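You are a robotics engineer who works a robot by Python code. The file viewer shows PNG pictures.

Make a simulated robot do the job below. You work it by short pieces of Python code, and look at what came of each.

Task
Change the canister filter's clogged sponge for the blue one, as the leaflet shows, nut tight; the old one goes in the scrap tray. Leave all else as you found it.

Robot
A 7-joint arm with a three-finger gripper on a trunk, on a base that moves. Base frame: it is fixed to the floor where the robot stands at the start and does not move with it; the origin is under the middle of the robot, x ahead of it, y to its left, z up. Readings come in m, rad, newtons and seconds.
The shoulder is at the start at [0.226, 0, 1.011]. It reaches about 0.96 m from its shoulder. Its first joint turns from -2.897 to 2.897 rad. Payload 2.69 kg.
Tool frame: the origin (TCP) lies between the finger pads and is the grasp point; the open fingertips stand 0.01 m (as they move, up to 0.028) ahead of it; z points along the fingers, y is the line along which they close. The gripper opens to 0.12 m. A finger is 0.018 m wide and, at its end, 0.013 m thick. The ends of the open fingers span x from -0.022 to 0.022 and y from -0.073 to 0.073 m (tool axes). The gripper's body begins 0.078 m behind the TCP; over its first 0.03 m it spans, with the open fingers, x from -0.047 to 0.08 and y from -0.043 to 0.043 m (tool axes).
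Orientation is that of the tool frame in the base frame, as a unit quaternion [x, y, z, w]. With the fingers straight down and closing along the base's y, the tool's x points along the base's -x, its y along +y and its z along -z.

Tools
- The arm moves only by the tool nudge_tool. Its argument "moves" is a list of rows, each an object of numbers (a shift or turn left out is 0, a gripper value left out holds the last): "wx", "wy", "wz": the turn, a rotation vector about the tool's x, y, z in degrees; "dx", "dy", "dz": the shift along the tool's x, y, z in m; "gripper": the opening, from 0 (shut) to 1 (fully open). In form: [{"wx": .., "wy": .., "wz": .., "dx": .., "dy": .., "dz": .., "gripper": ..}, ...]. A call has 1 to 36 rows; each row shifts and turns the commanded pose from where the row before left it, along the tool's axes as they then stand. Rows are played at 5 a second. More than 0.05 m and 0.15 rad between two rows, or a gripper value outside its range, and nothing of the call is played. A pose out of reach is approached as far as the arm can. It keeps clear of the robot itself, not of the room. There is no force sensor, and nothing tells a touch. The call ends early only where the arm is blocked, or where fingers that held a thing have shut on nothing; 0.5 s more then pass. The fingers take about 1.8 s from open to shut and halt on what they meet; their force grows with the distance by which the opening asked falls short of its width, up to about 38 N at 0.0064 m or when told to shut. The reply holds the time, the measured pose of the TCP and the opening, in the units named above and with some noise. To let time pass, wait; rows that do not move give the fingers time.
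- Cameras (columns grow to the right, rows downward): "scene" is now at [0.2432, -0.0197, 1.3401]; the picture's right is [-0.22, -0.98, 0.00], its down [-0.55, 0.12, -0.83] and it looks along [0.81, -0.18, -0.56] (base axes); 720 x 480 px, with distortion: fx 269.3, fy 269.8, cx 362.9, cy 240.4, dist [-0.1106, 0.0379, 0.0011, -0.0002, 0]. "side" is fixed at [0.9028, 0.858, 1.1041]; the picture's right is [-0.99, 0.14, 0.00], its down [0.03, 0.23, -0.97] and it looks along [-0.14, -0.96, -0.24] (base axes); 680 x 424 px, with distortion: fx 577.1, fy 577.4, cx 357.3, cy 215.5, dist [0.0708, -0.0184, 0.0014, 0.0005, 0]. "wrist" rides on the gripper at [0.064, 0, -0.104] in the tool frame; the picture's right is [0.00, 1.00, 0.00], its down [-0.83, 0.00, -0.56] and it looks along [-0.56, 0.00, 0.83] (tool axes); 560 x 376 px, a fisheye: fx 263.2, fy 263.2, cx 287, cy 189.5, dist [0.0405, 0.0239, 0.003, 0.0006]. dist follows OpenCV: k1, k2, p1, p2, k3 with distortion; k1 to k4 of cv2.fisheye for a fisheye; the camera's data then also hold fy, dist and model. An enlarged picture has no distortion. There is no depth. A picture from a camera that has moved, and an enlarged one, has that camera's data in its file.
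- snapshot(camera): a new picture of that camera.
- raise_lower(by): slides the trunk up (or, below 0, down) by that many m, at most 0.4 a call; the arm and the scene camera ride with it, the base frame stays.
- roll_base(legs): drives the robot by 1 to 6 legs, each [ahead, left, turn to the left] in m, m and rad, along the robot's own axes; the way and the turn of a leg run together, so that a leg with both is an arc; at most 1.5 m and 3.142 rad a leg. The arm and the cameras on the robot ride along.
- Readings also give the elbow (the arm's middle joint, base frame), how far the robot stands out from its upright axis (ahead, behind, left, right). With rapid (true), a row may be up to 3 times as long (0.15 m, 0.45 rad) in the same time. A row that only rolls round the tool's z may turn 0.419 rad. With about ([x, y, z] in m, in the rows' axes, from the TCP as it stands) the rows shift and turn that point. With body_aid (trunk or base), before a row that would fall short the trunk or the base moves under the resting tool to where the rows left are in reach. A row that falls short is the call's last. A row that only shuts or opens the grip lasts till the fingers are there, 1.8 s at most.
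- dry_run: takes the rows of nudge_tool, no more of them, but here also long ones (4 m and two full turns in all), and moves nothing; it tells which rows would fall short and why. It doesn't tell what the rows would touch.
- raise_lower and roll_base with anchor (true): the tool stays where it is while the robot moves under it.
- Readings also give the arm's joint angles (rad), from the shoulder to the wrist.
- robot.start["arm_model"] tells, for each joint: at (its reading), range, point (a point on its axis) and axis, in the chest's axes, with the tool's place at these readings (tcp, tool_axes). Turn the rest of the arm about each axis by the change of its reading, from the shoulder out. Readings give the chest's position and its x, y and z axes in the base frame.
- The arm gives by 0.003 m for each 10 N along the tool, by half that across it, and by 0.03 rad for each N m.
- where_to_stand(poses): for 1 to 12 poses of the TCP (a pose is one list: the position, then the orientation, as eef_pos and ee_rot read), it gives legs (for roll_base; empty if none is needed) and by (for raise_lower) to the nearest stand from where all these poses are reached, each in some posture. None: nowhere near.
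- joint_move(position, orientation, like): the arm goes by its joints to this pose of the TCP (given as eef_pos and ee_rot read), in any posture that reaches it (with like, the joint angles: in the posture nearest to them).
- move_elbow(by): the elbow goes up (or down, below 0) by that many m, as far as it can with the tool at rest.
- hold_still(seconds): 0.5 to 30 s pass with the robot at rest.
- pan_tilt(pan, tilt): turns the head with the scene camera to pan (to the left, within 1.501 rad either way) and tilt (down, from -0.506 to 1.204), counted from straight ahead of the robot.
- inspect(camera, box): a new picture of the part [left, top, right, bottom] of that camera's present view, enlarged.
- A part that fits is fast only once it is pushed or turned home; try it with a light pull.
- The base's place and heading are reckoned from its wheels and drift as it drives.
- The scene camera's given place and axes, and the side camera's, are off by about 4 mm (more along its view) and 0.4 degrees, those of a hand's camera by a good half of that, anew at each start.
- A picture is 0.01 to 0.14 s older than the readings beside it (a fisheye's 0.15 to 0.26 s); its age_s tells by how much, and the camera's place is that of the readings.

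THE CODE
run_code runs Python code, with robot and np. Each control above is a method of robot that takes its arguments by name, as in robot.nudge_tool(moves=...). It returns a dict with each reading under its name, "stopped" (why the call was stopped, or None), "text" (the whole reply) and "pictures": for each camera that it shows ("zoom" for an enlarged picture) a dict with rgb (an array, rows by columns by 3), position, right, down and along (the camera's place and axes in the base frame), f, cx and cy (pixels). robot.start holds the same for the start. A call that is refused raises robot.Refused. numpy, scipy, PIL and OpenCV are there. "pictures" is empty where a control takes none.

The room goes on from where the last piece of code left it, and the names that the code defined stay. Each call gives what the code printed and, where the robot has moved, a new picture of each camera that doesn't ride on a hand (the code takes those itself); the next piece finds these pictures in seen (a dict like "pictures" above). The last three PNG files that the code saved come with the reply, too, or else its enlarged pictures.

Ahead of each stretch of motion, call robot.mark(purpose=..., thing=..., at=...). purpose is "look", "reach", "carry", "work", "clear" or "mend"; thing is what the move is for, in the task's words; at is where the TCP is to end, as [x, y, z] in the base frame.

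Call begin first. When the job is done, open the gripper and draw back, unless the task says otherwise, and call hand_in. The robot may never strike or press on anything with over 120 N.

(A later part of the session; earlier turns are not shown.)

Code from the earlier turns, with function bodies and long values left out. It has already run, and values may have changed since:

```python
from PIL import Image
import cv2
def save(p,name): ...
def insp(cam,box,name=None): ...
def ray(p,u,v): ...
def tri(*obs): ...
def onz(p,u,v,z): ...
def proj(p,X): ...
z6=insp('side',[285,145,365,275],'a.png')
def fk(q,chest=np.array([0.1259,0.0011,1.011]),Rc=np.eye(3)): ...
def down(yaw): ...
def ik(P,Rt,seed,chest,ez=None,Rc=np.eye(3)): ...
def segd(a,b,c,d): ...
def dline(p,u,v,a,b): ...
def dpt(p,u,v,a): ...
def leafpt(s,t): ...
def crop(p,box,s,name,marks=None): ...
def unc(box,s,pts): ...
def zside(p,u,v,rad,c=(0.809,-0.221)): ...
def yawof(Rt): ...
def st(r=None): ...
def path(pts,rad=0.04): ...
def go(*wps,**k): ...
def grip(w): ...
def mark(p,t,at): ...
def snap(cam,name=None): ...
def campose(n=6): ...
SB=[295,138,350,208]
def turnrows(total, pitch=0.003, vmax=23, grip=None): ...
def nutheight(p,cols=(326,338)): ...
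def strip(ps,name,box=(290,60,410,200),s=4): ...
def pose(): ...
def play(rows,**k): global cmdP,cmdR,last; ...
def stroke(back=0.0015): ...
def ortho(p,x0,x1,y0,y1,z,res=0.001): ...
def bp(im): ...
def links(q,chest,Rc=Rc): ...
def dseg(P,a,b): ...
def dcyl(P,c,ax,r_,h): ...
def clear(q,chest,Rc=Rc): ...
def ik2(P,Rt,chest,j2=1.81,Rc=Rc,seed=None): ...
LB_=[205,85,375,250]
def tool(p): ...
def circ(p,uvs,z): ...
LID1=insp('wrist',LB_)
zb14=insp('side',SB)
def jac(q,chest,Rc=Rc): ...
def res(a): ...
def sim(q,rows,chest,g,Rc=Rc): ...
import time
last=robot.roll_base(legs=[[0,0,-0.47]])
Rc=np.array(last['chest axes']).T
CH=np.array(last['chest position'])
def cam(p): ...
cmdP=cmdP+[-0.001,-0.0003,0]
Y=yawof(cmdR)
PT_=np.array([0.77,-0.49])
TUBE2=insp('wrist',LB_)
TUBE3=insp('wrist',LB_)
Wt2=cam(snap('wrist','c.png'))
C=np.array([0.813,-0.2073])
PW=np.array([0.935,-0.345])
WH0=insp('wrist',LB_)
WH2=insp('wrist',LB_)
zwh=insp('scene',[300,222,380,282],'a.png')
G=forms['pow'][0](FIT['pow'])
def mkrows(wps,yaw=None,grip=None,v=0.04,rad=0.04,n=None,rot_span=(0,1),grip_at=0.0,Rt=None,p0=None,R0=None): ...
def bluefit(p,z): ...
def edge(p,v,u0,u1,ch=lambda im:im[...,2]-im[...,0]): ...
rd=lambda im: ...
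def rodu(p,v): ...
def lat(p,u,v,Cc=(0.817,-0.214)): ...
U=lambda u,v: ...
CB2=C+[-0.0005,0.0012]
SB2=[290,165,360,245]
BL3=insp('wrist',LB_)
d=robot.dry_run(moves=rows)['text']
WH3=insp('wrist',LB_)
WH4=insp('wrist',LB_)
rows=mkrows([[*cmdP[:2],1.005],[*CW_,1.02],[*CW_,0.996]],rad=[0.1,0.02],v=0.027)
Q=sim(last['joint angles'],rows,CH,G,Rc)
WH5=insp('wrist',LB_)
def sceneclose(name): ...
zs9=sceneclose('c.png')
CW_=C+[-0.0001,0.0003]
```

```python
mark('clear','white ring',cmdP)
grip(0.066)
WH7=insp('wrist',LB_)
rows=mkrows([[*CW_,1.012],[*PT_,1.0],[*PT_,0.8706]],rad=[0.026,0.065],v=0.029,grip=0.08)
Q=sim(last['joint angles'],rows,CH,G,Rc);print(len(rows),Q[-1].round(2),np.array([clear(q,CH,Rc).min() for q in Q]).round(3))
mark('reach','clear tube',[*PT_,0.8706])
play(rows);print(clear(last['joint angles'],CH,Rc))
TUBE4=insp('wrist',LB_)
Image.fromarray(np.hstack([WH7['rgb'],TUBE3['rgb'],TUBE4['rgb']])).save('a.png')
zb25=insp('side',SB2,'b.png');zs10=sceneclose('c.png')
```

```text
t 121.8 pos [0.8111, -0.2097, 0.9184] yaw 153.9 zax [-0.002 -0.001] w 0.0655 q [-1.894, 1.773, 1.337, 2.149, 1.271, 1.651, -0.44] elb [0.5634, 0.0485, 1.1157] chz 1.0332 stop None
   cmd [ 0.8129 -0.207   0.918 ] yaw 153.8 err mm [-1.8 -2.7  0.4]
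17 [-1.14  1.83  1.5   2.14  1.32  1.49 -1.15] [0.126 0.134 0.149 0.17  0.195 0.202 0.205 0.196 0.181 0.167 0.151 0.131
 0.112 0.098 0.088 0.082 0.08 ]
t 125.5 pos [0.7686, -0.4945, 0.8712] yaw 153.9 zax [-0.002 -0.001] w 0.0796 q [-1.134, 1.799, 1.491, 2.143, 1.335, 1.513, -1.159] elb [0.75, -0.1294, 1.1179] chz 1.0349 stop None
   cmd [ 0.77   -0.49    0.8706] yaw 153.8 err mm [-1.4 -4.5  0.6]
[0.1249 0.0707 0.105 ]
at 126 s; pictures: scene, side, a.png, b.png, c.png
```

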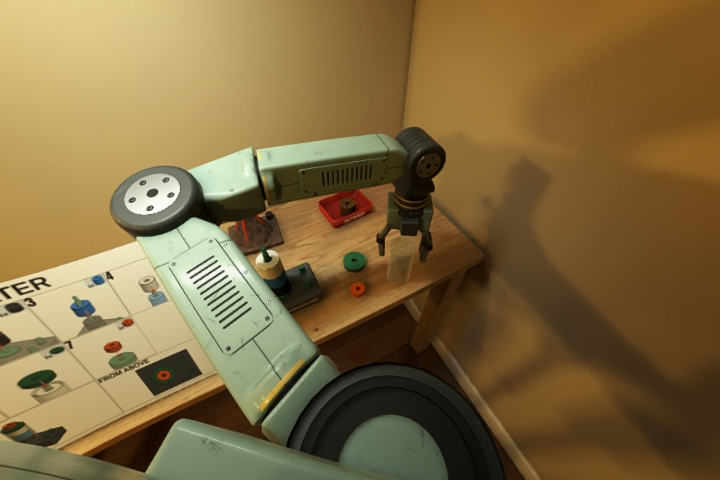

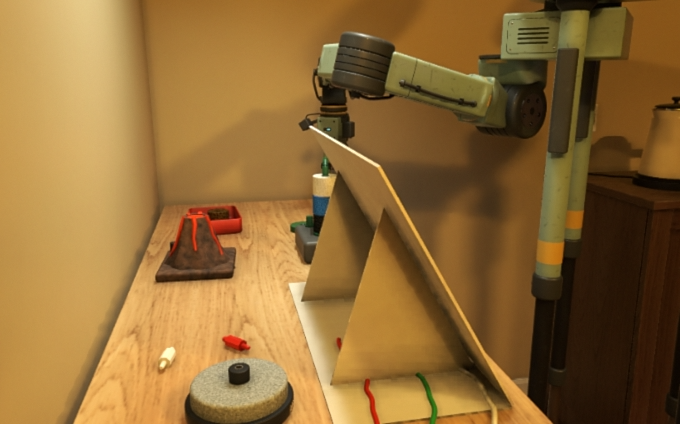

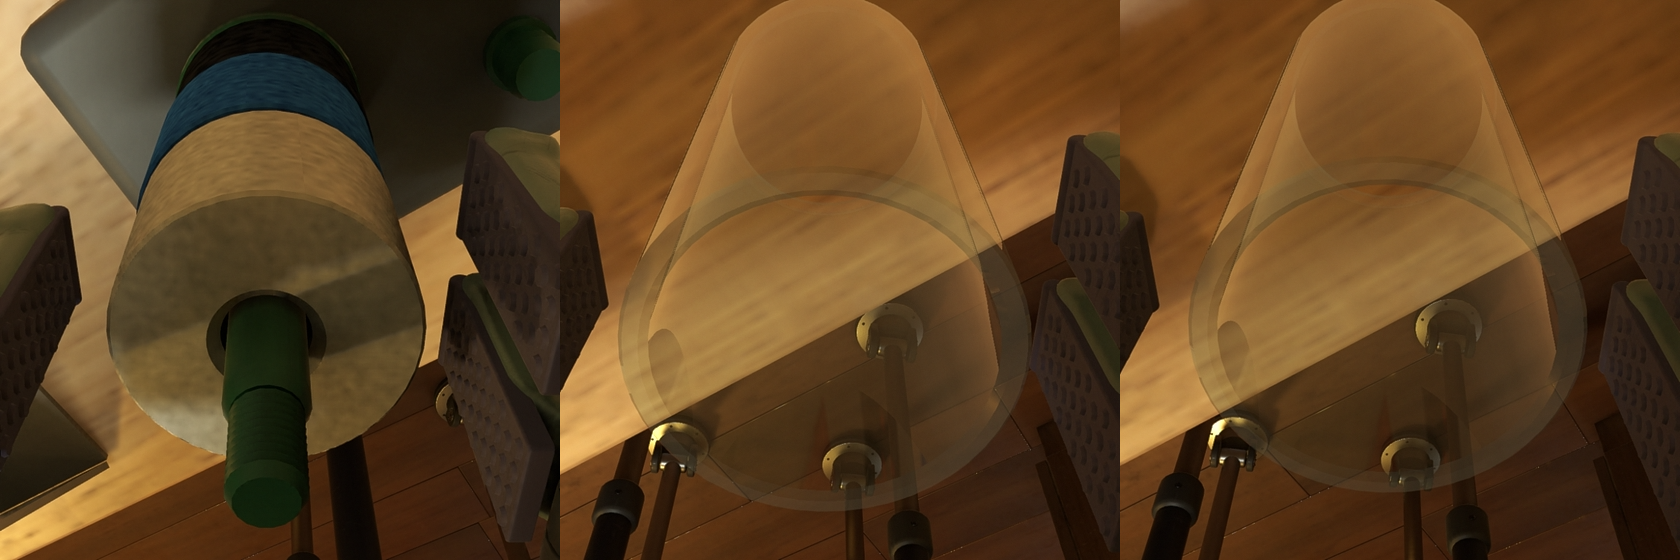

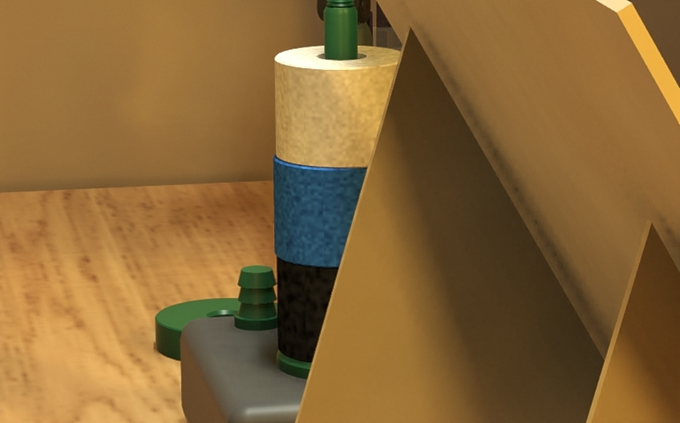

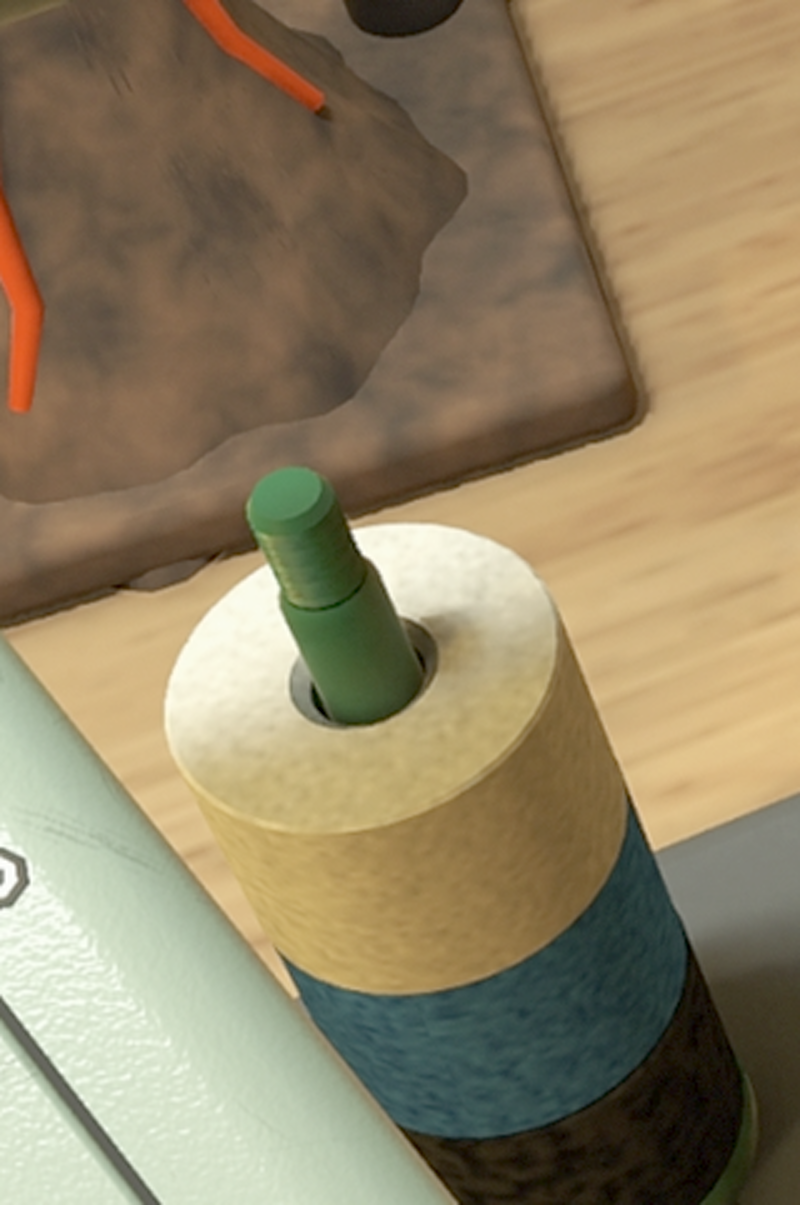

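```python
def enh(p):
    g=p['rgb'].astype(np.float32).mean(2);l=np.log(g+5);h=cv2.GaussianBlur(l,(0,0),0.8)-cv2.GaussianBlur(l,(0,0),5);return (128+h*900).clip(0,255).astype(np.uint8)
a,b=enh(TUBE3),enh(TUBE4)
Image.fromarray(cv2.resize(np.dstack([a,b,b]),None,fx=2,fy=2)).save('a.png')
print({k:v for k,v in TUBE3.items() if k!='rgb'});print({k:v for k,v in TUBE4.items() if k!='rgb'})
```

```text
{'position': array([ 0.8274, -0.5199,  0.9724]), 'right': array([-0.4378, -0.8991,  0.0019]), 'down': array([-0.7478,  0.3653,  0.5544]), 'along': array([-0.4991,  0.2412, -0.8323]), 'f': 800.8, 'cx': 269.2, 'cy': 355.7, 'age_s': 0.226}
{'position': array([ 0.8266, -0.5194,  0.9743]), 'right': array([-0.4372, -0.8994,  0.003 ]), 'down': array([-0.7468,  0.3649,  0.5561]), 'along': array([-0.5012,  0.2408, -0.8312]), 'f': 800.8, 'cx': 269.2, 'cy': 355.7, 'age_s': 0.238}
at 126 s; pictures: a.png
```

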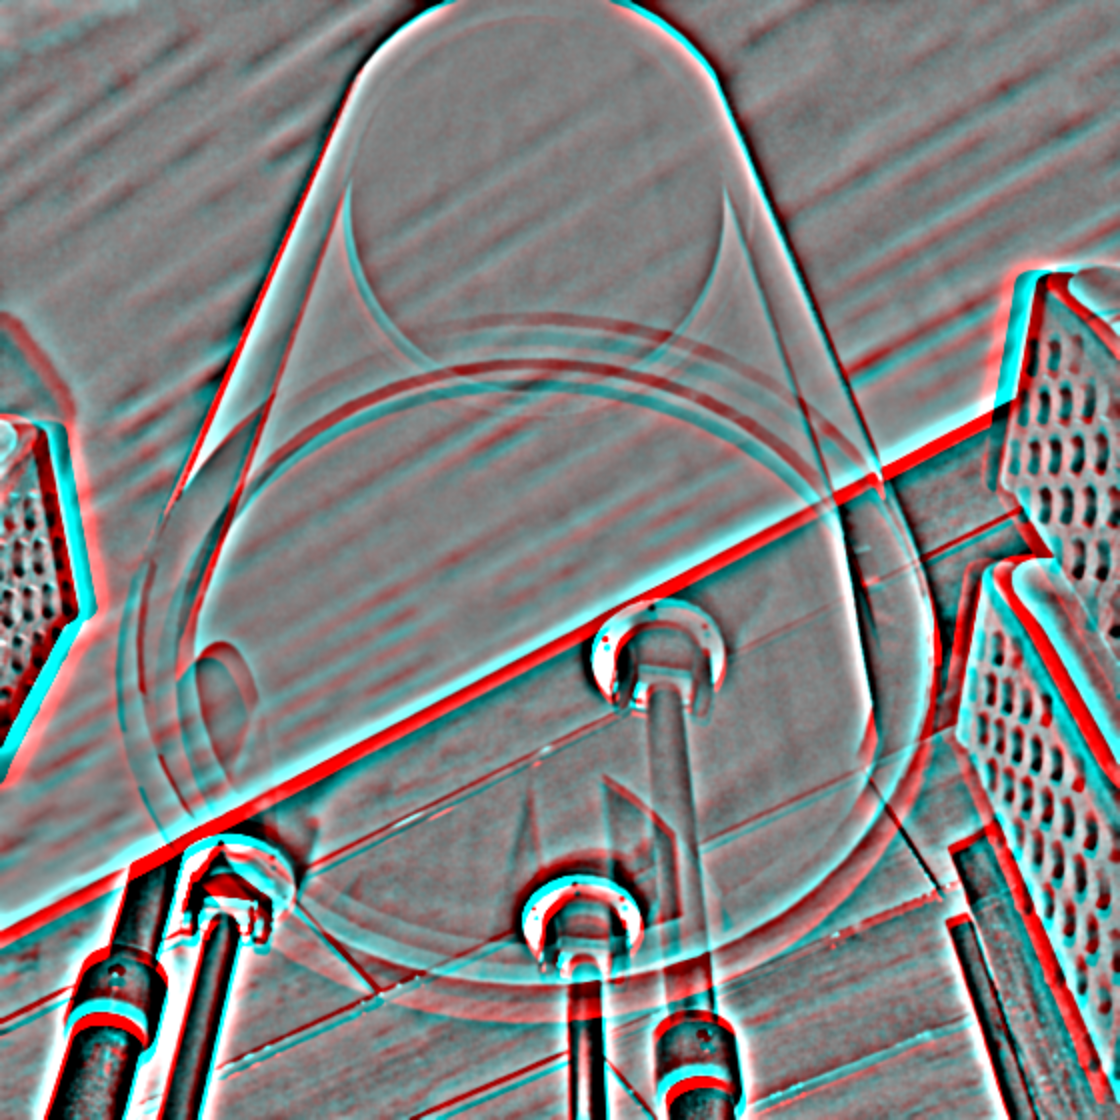

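```python
time.sleep(0.5)
TUBE4b=insp('wrist',LB_)
a,b=enh(TUBE3),enh(TUBE4b)
Image.fromarray(cv2.resize(np.dstack([a,b,b]),None,fx=2,fy=2)).save('a.png')
print({k:v for k,v in TUBE4b.items() if k!='rgb'})
```

```text
{'position': array([ 0.8266, -0.5194,  0.9743]), 'right': array([-0.4372, -0.8994,  0.003 ]), 'down': array([-0.7468,  0.3649,  0.5561]), 'along': array([-0.5012,  0.2408, -0.8312]), 'f': 800.8, 'cx': 269.2, 'cy': 355.7, 'age_s': 0.238}
at 126 s; pictures: a.png
```

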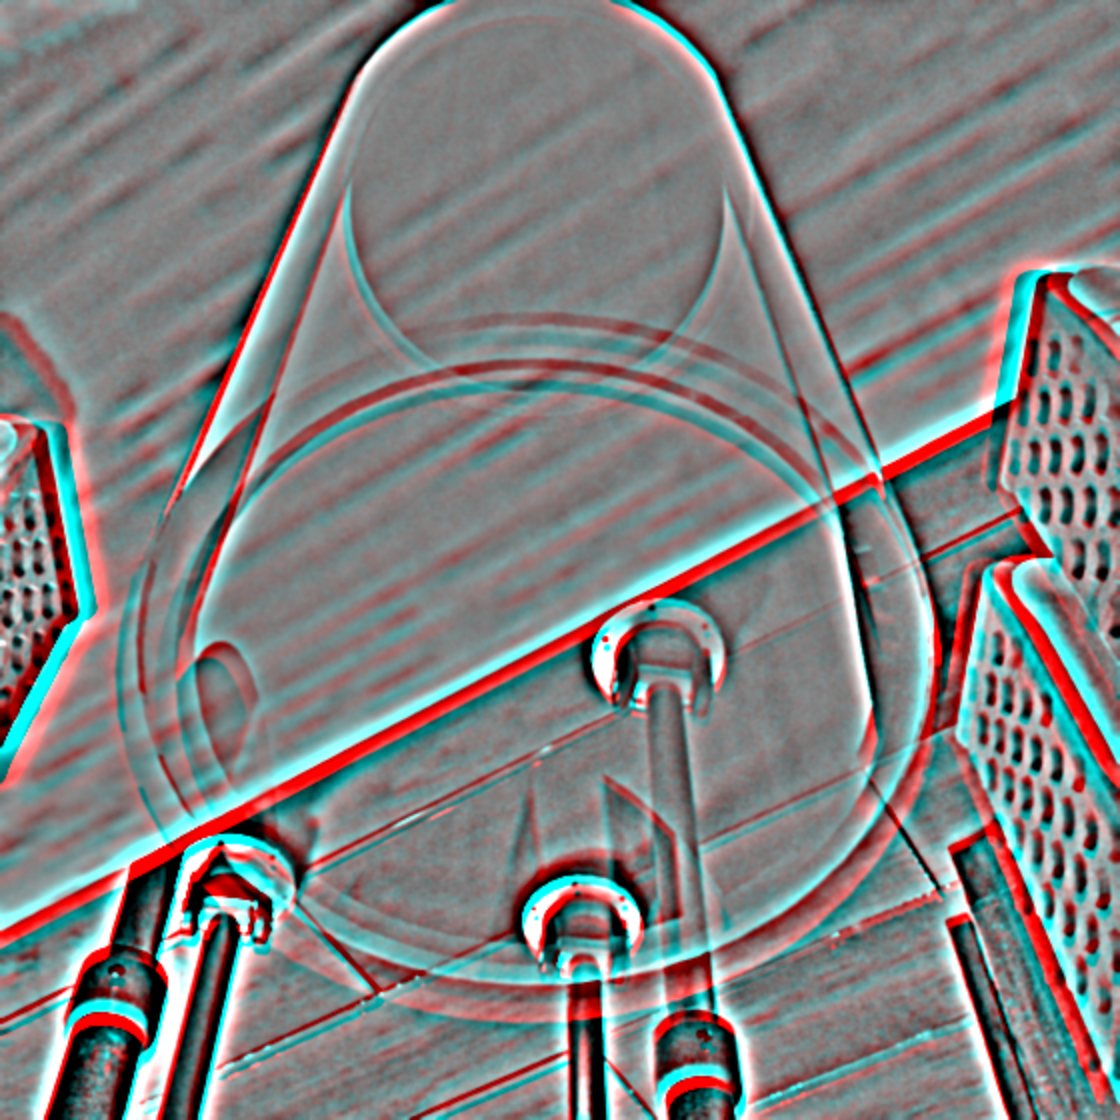

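```python
play([dict(gripper=0.051/0.12),dict(dz=0.0)])
TUBE5=insp('wrist',LB_)
a,b=enh(TUBE2),enh(TUBE5)
Image.fromarray(cv2.resize(np.dstack([a,b,b]),None,fx=2,fy=2)).save('a.png')
```

```text
t 126.7 pos [0.7682, -0.4943, 0.8714] yaw 153.9 zax [-0.002 -0.001] w 0.057 q [-1.136, 1.799, 1.489, 2.145, 1.335, 1.513, -1.161] elb [0.75, -0.1294, 1.1179] chz 1.0349 stop None
   cmd [ 0.77   -0.49    0.8706] yaw 153.8 err mm [-1.8 -4.3  0.8]
at 127 s; pictures: scene, side, a.png
```

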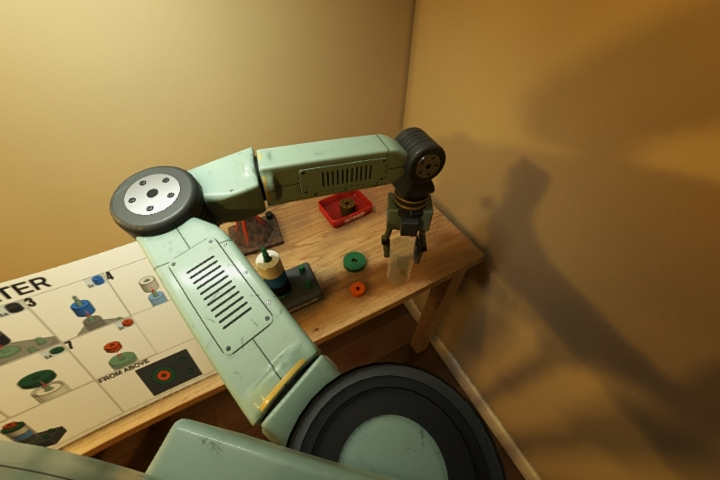

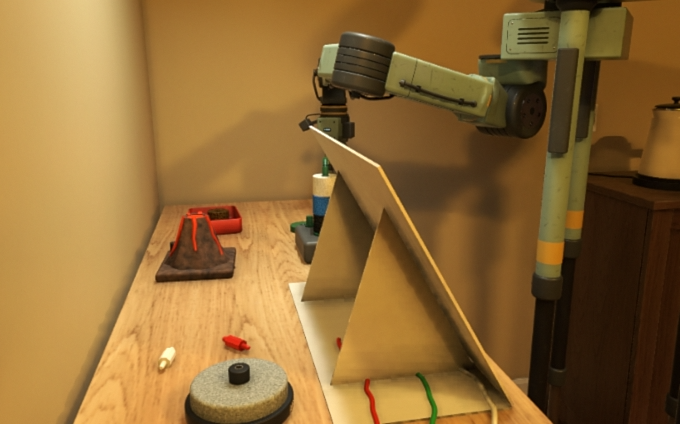

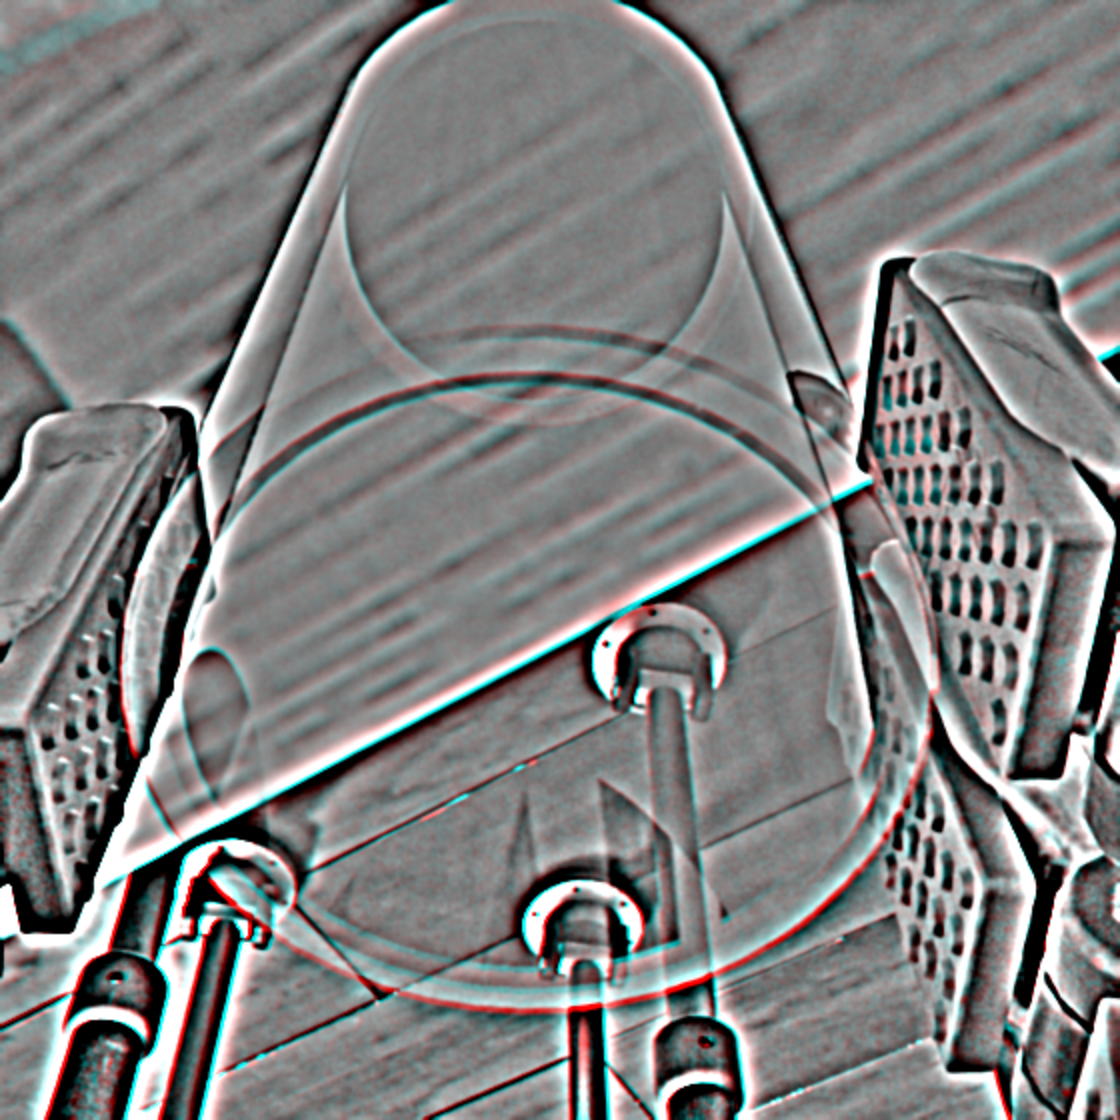

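```python
CT=C+[0.0,0.0]
rows=mkrows([[*PT_,1.075],[*CT,1.094],[*CT,1.038]],rad=[0.13,0.02],v=0.026)
Q=sim(last['joint angles'],rows,CH,G,Rc);print(len(rows),Q[-1].round(2),np.array([clear(q,CH,Rc).min() for q in Q]).min())
d=robot.dry_run(moves=rows)['text'];print(d);assert d.startswith('every')
mark('carry','clear tube',[*CT,0.917])
play(rows)
TUBE6=insp('wrist',[230,65,340,175],'a.png')
zb26=insp('side',SB);crop(zb26,[240,60,440,300],4,'b.png')
zs11=insp('scene',[243,218,297,292]);crop(zs11,[170,0,520,482],2.5,'c.png')
```

```text
19 [-1.9   1.96  1.15  1.98  1.03  1.77 -0.37] 0.07184757883144748
every row is in reach
t 130.9 pos [0.8141, -0.2103, 1.0374] yaw 153.9 zax [-0.002 -0.001] w 0.057 q [-1.873, 1.915, 1.127, 1.977, 1.063, 1.81, -0.396] elb [0.5627, 0.0318, 1.1729] chz 1.035 stop None
   cmd [ 0.813  -0.2073  1.038 ] yaw 153.8 err mm [ 1.1 -3.  -0.6]
at 131 s; pictures: scene, side, a.png, b.png, c.png
```

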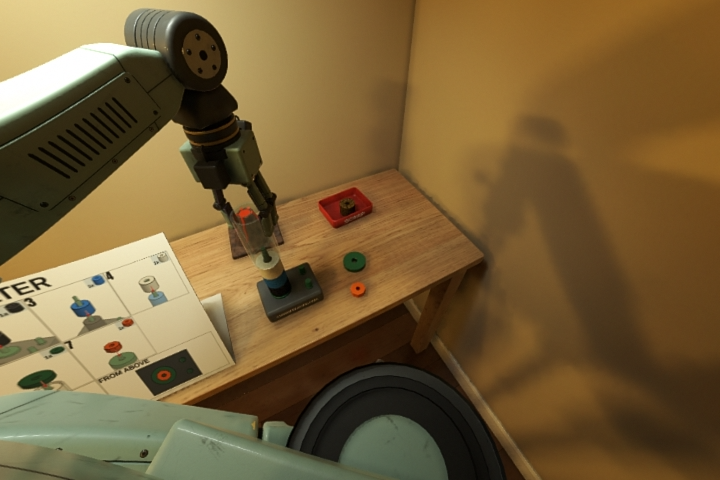

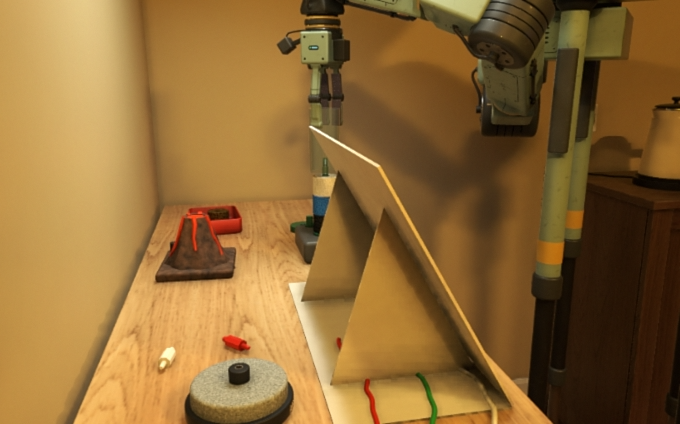

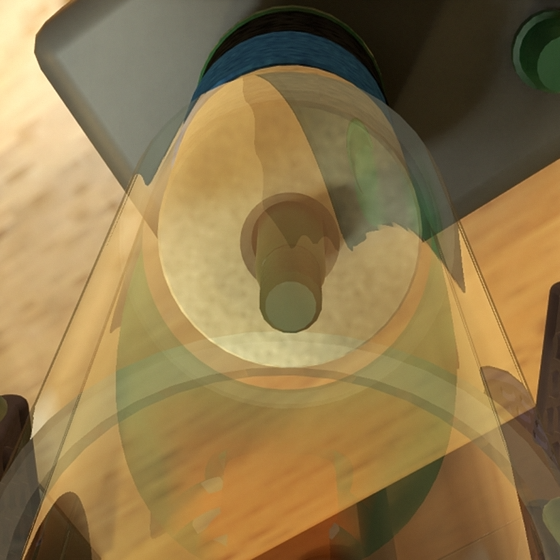

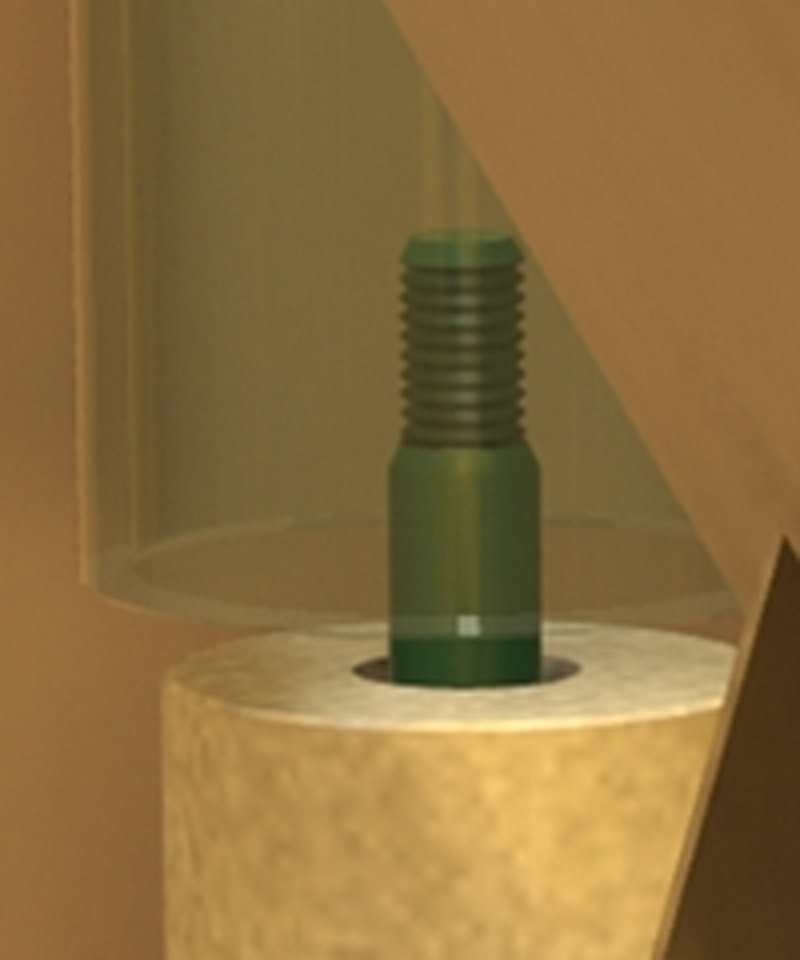

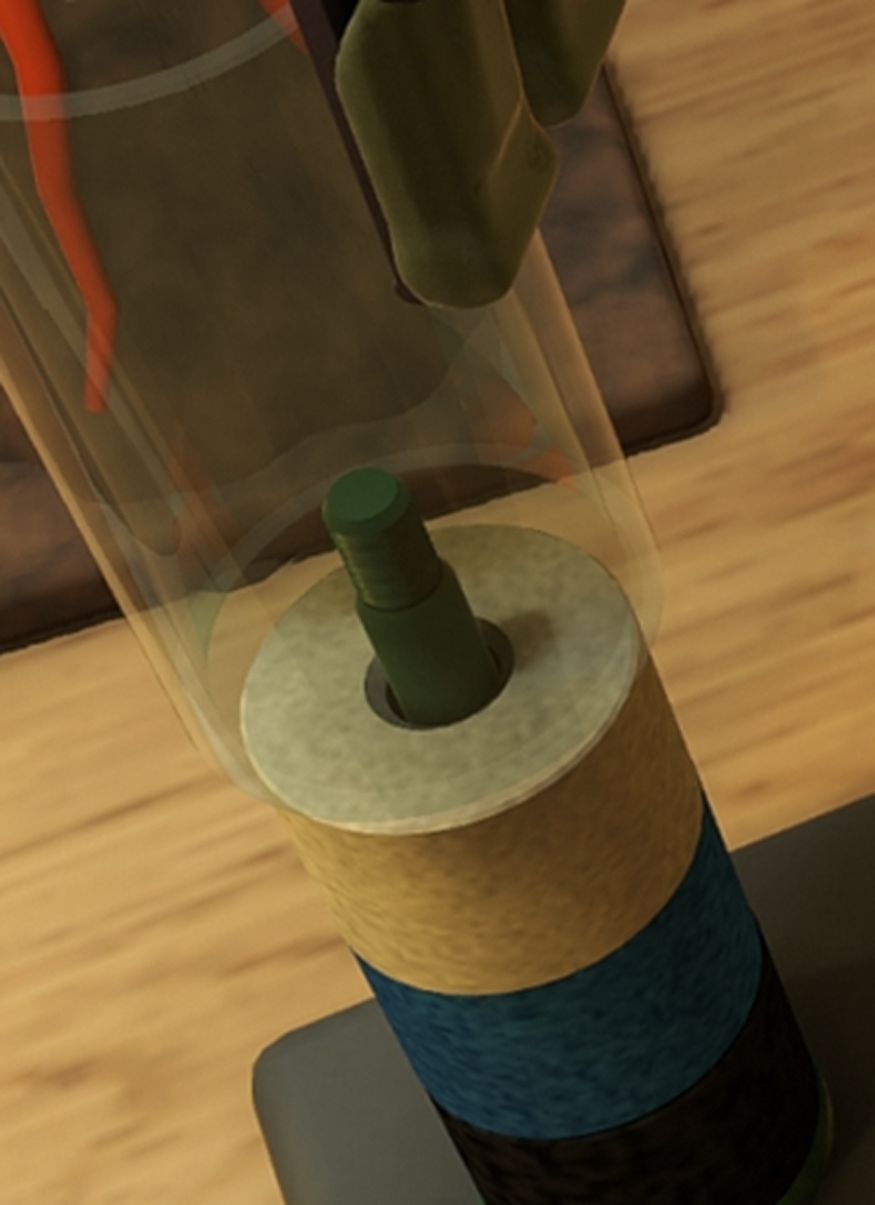

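```python
U2=lambda u,v:unc([170,0],2.5,[(u,v)])[0]
for n,uv in dict(tubeL=(104,573),tubeR=(622,448),tubeL2=(20,420),tubeR2=(560,283),whL=(330,906),whR=(680,735),rodL=(370,636),rodR=(465,595),tip=(365,493),blueL=(400,1045),blueR=(735,878)).items(): print(n,round(lat(zs11,*U2(*uv)),2))
```

```text
tubeL 30.49
tubeR -27.48
tubeL2 30.81
tubeR2 -27.35
whL 25.2
whR -21.94
rodL 7.43
rodR -4.4
tip 1.36
blueL 25.3
blueR -21.98
at 131 s; pictures: none, as the robot has not moved
```

```python
CT=C+[-0.0006,0.0001]
go([*CT,1.034],[*CT,0.9175],v=0.009,rad=0.002)
TUBE7=insp('wrist',LB_)
Image.fromarray(np.hstack([TUBE5['rgb'],TUBE7['rgb']])).save('a.png')
zb27=insp('side',[285,145,365,275]);strip([z6,zb27],'b.png',box=(230,20,400,330),s=3)
zs12=insp('scene',[250,240,325,320],'c.png')
```

```text
t 134.1 pos [0.812, -0.2087, 0.9173] yaw 153.9 zax [-0.002 -0.001] w 0.057 q [-1.895, 1.773, 1.34, 2.15, 1.274, 1.648, -0.44] elb [0.5612, 0.0494, 1.1142] chz 1.035 stop None
   cmd [ 0.8124 -0.2072  0.9175] yaw 153.8 err mm [-0.4 -1.5 -0.2]
at 134 s; pictures: scene, side, a.png, b.png, c.png
```

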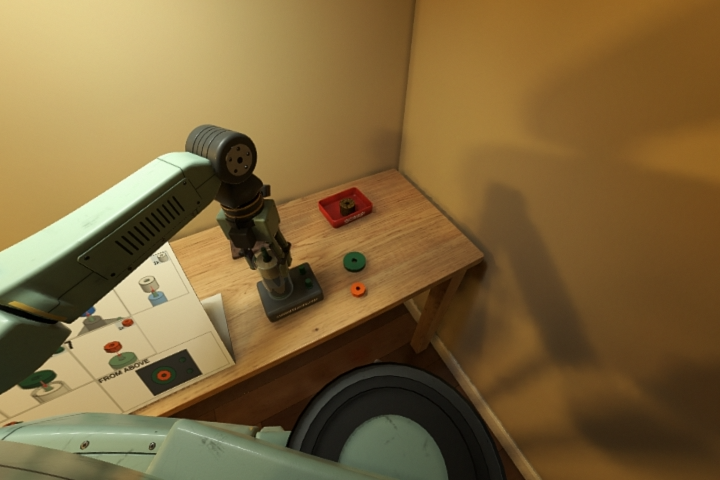

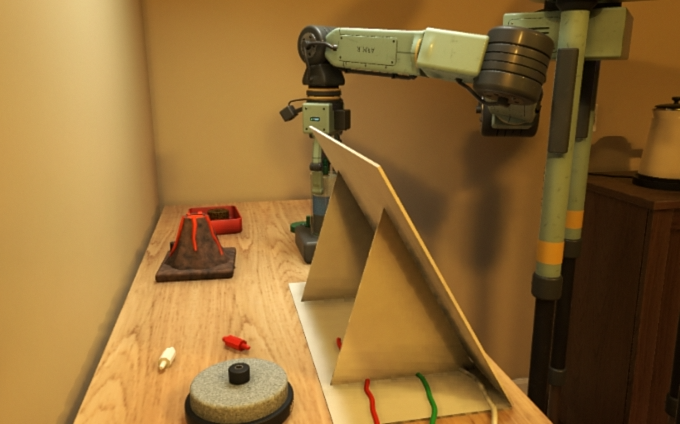

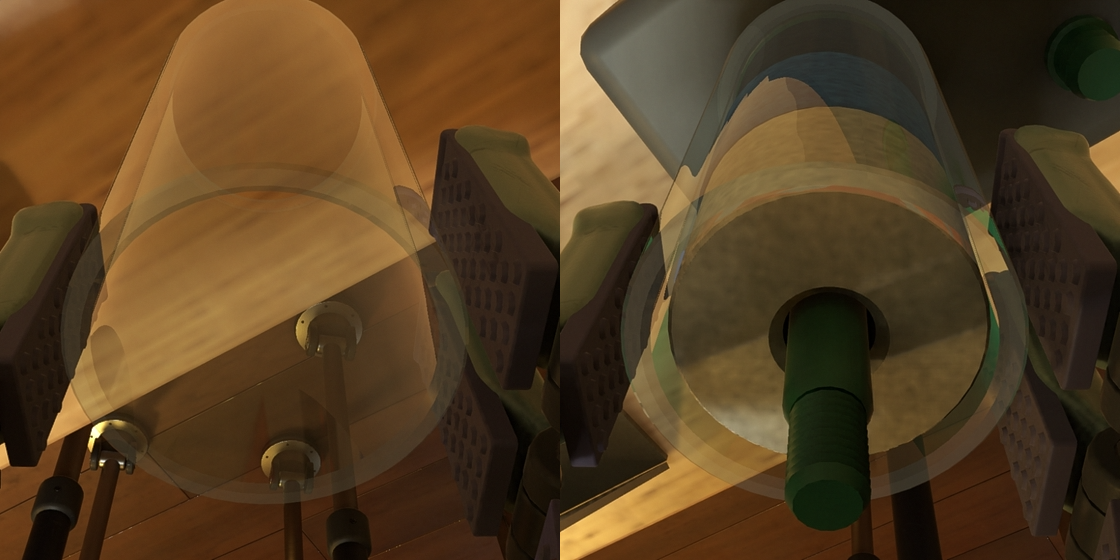

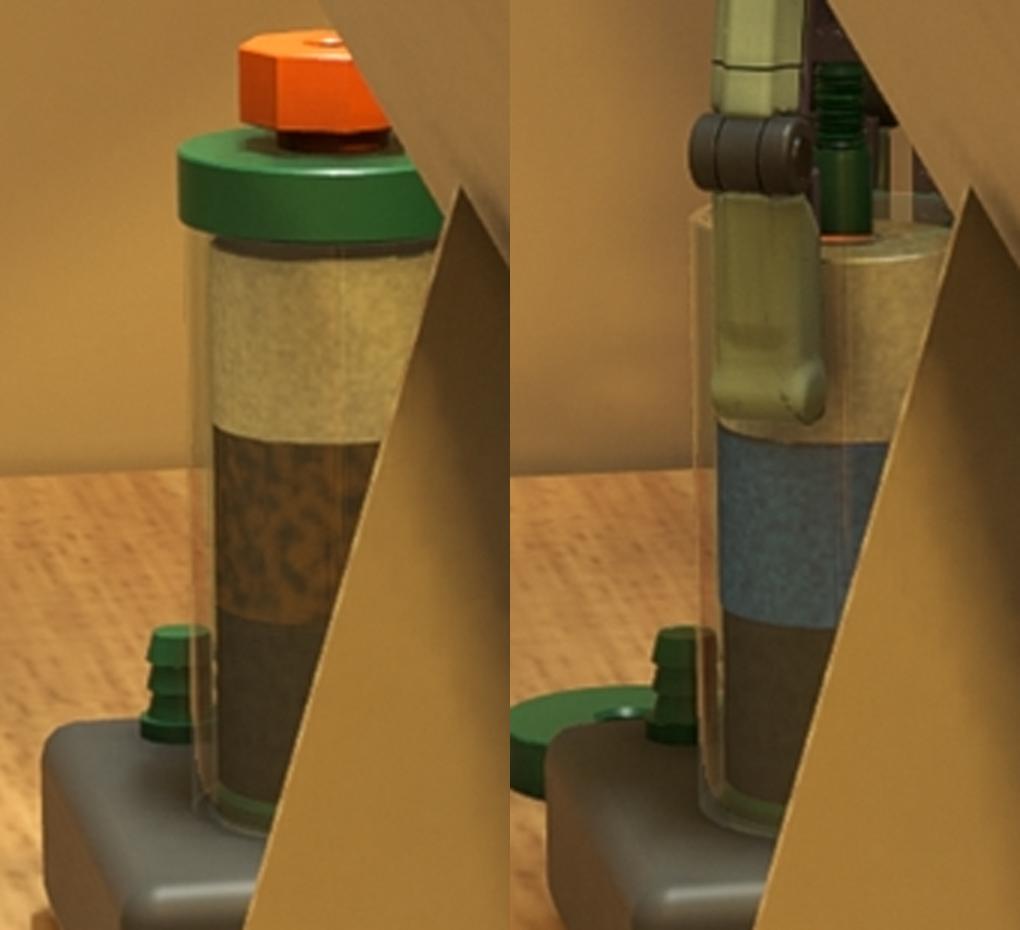

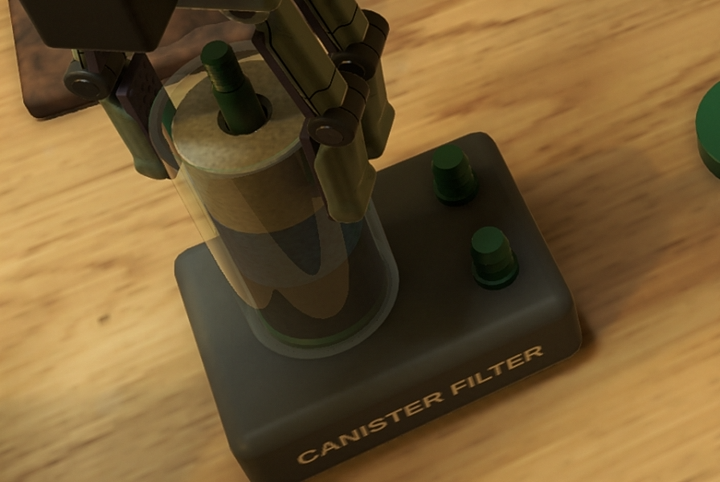

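```python
b=np.array([*PW,0.795])-onz(zwh,230,128.5,0.795)
L1=onz(zwh,477,305,0.7725)+b;L2=onz(Wt2,141.5,85.5,0.7735);print(L1,L2)
PL2=(L1+L2)[:2]/2
assert np.linalg.norm((L1-L2)[:2])<0.005
mark('work','clear tube',cmdP-[0,0,0.0015])
play([dict(dz=0.0015)])
mark('clear','clear tube',cmdP)
grip(0.078)
rows=mkrows([[*CT,1.012],[*PL2,0.995],[*PL2,0.803]],rad=[0.026,0.1],v=0.028,grip=0.084)
Q=sim(last['joint angles'],rows,CH,G,Rc);print(len(rows),Q[-1].round(2),np.array([clear(q,CH,Rc).min() for q in Q]).min())
mark('reach','lid',[*PL2,0.7895])
play(rows+[dict(dz=0.0005)]);print(clear(last['joint angles'],CH,Rc))
LID4=cam(insp('wrist',LB_,'a.png'));Wl=cam(snap('wrist','c.png'))
zb28=insp('side',SB);strip([zb14,zb28],'b.png',box=(230,100,450,300),s=3)
```

```text
[ 0.849  -0.402   0.7725] [ 0.8508 -0.3994  0.7735]
t 134.5 pos [0.8121, -0.2087, 0.9167] yaw 153.9 zax [-0.002 -0.001] w 0.057 q [-1.895, 1.772, 1.342, 2.152, 1.276, 1.646, -0.44] elb [0.5609, 0.0479, 1.1144] chz 1.0351 stop None
   cmd [ 0.8124 -0.2072  0.916 ] yaw 153.8 err mm [-0.3 -1.5  0.7]
t 135.3 pos [0.8114, -0.2089, 0.9147] yaw 153.9 zax [-0.    -0.002] w 0.0782 q [-1.897, 1.77, 1.344, 2.154, 1.278, 1.644, -0.44] elb [0.5648, 0.0493, 1.113] chz 1.035 stop None
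   cmd [ 0.8124 -0.2072  0.916 ] yaw 153.8 err mm [-1.  -1.7 -1.3]
16 [-1.33  1.74  1.67  2.04  1.46  1.41 -0.84] 0.06528206474397921
t 139.0 pos [0.8485, -0.4061, 0.8032] yaw 153.9 zax [-0.    -0.002] w 0.0845 q [-1.328, 1.728, 1.658, 2.042, 1.468, 1.421, -0.848] elb [0.7208, -0.0687, 1.0905] chz 1.0346 stop None
   cmd [ 0.8499 -0.4007  0.8025] yaw 153.8 err mm [-1.4 -5.4  0.7]
[0.1358 0.0692 0.0621]
at 139 s; pictures: scene, side, a.png, c.png, b.png
```

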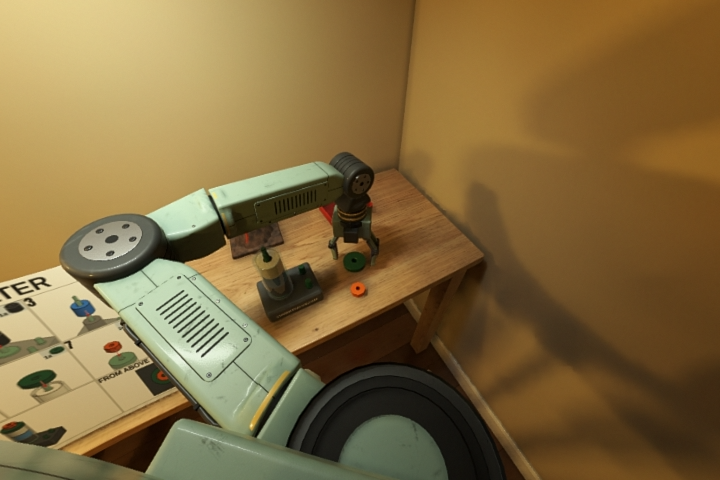

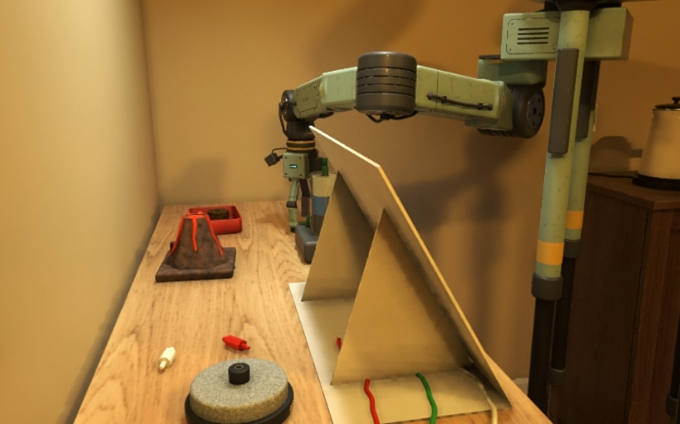

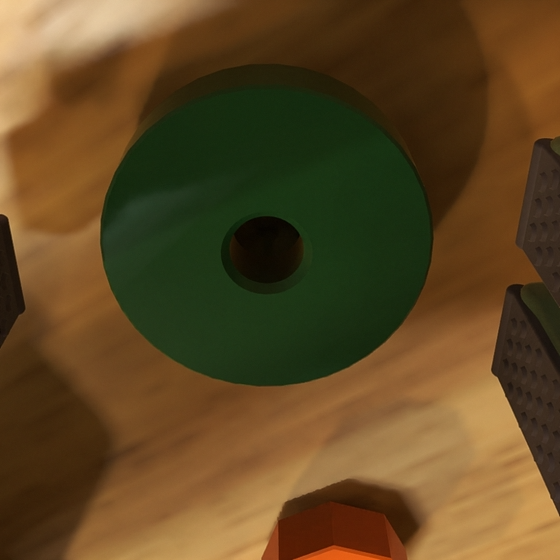

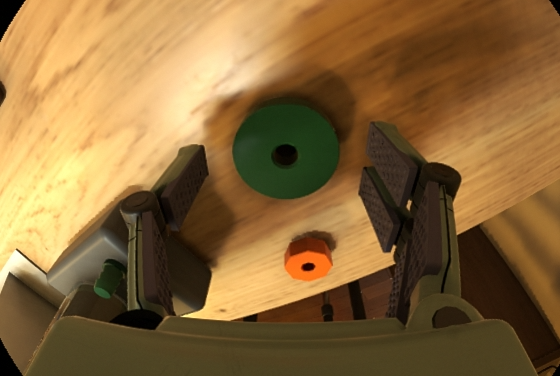

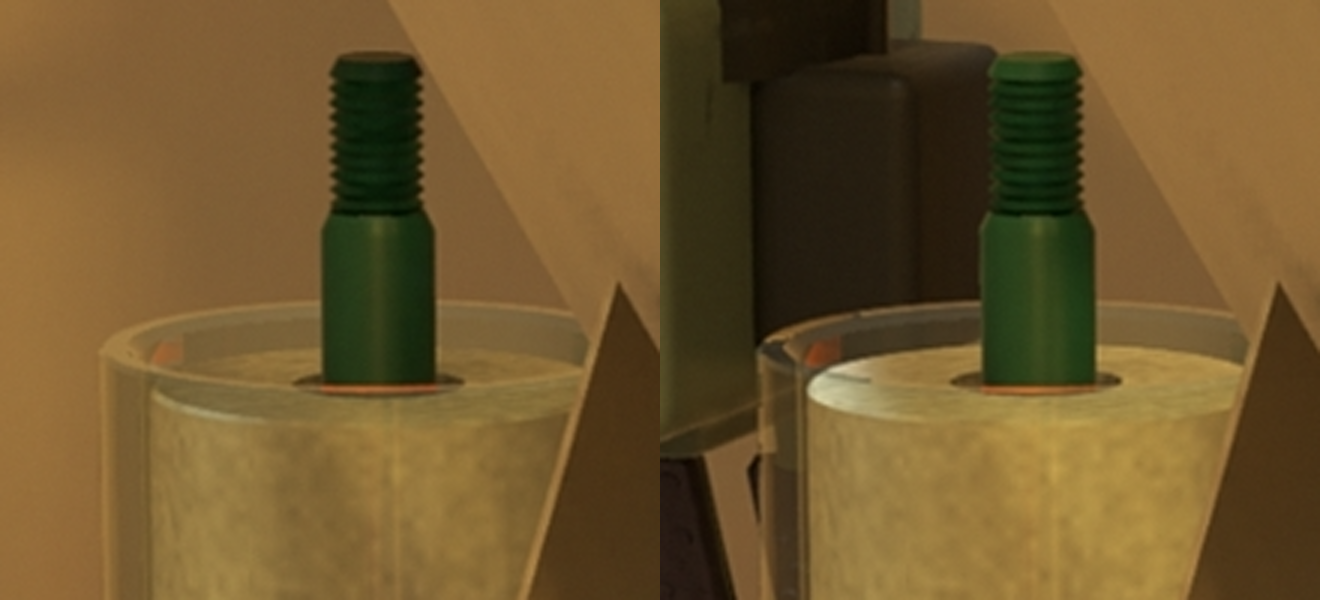

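```python
pl=[(101,232),(108,280),(140,335),(200,375),(268,386),(335,374),(394,335),(425,282),(433,235),(266,88),(180,108),(352,108)]
for z in (0.771,0.773): print(z,circ(LID4,pl,z),onz(LID4,266.5,253,z))
zn3=cam(insp('wrist',[275,228,345,292],'c.png'))
PL2=circ(LID4,pl,0.7725)[0][:2]
play(mkrows([[*PL2,0.7895]],n=3,grip=0.074)+[dict(gripper=0.052/0.12)])
LID5=insp('wrist',LB_)
CLd=C+[-0.0004,0.0001]
rows=mkrows([[*PL2,1.0],[*CLd,1.014],[*CLd,0.990]],rad=[0.085,0.02],v=0.026)
mark('carry','lid',[*CLd,0.952])
play(rows)
LID6=insp('wrist',LB_)
Image.fromarray(np.hstack([LID1['rgb'],LID6['rgb']])).save('a.png')
zb29=insp('side',SB);zs13=insp('scene',[243,218,297,292])
Image.fromarray(np.hstack([cv2.resize(zb29['rgb'][20:261,240:440],None,fx=4,fy=4,interpolation=cv2.INTER_CUBIC),cv2.resize(zs13['rgb'][:,170:520],None,fx=2,fy=2,interpolation=cv2.INTER_CUBIC)])).save('b.png')
```

```text
0.771 (array([ 0.8478, -0.4002,  0.0308]), np.float64(0.0004065950424054811)) [ 0.8481 -0.4002  0.771 ]
0.773 (array([ 0.8487, -0.4006,  0.0303]), np.float64(0.000400223915754349)) [ 0.849  -0.4007  0.773 ]
t 141.2 pos [0.8468, -0.4031, 0.789] yaw 153.9 zax [-0.    -0.002] w 0.0592 q [-1.328, 1.714, 1.684, 2.051, 1.496, 1.403, -0.857] elb [0.7205, -0.0672, 1.0801] chz 1.0346 stop None
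   cmd [ 0.8485 -0.4005  0.7895] yaw 153.8 err mm [-1.7 -2.6 -0.5]
t 144.8 pos [0.8106, -0.2091, 0.9885] yaw 153.9 zax [-0.002 -0.001] w 0.0592 q [-1.89, 1.857, 1.203, 2.066, 1.138, 1.74, -0.415] elb [0.5583, 0.0398, 1.1508] chz 1.0345 stop None
   cmd [ 0.8126 -0.2072  0.99  ] yaw 153.8 err mm [-2.  -1.9 -1.5]
at 145 s; pictures: scene, side, c.png, a.png, b.png
```

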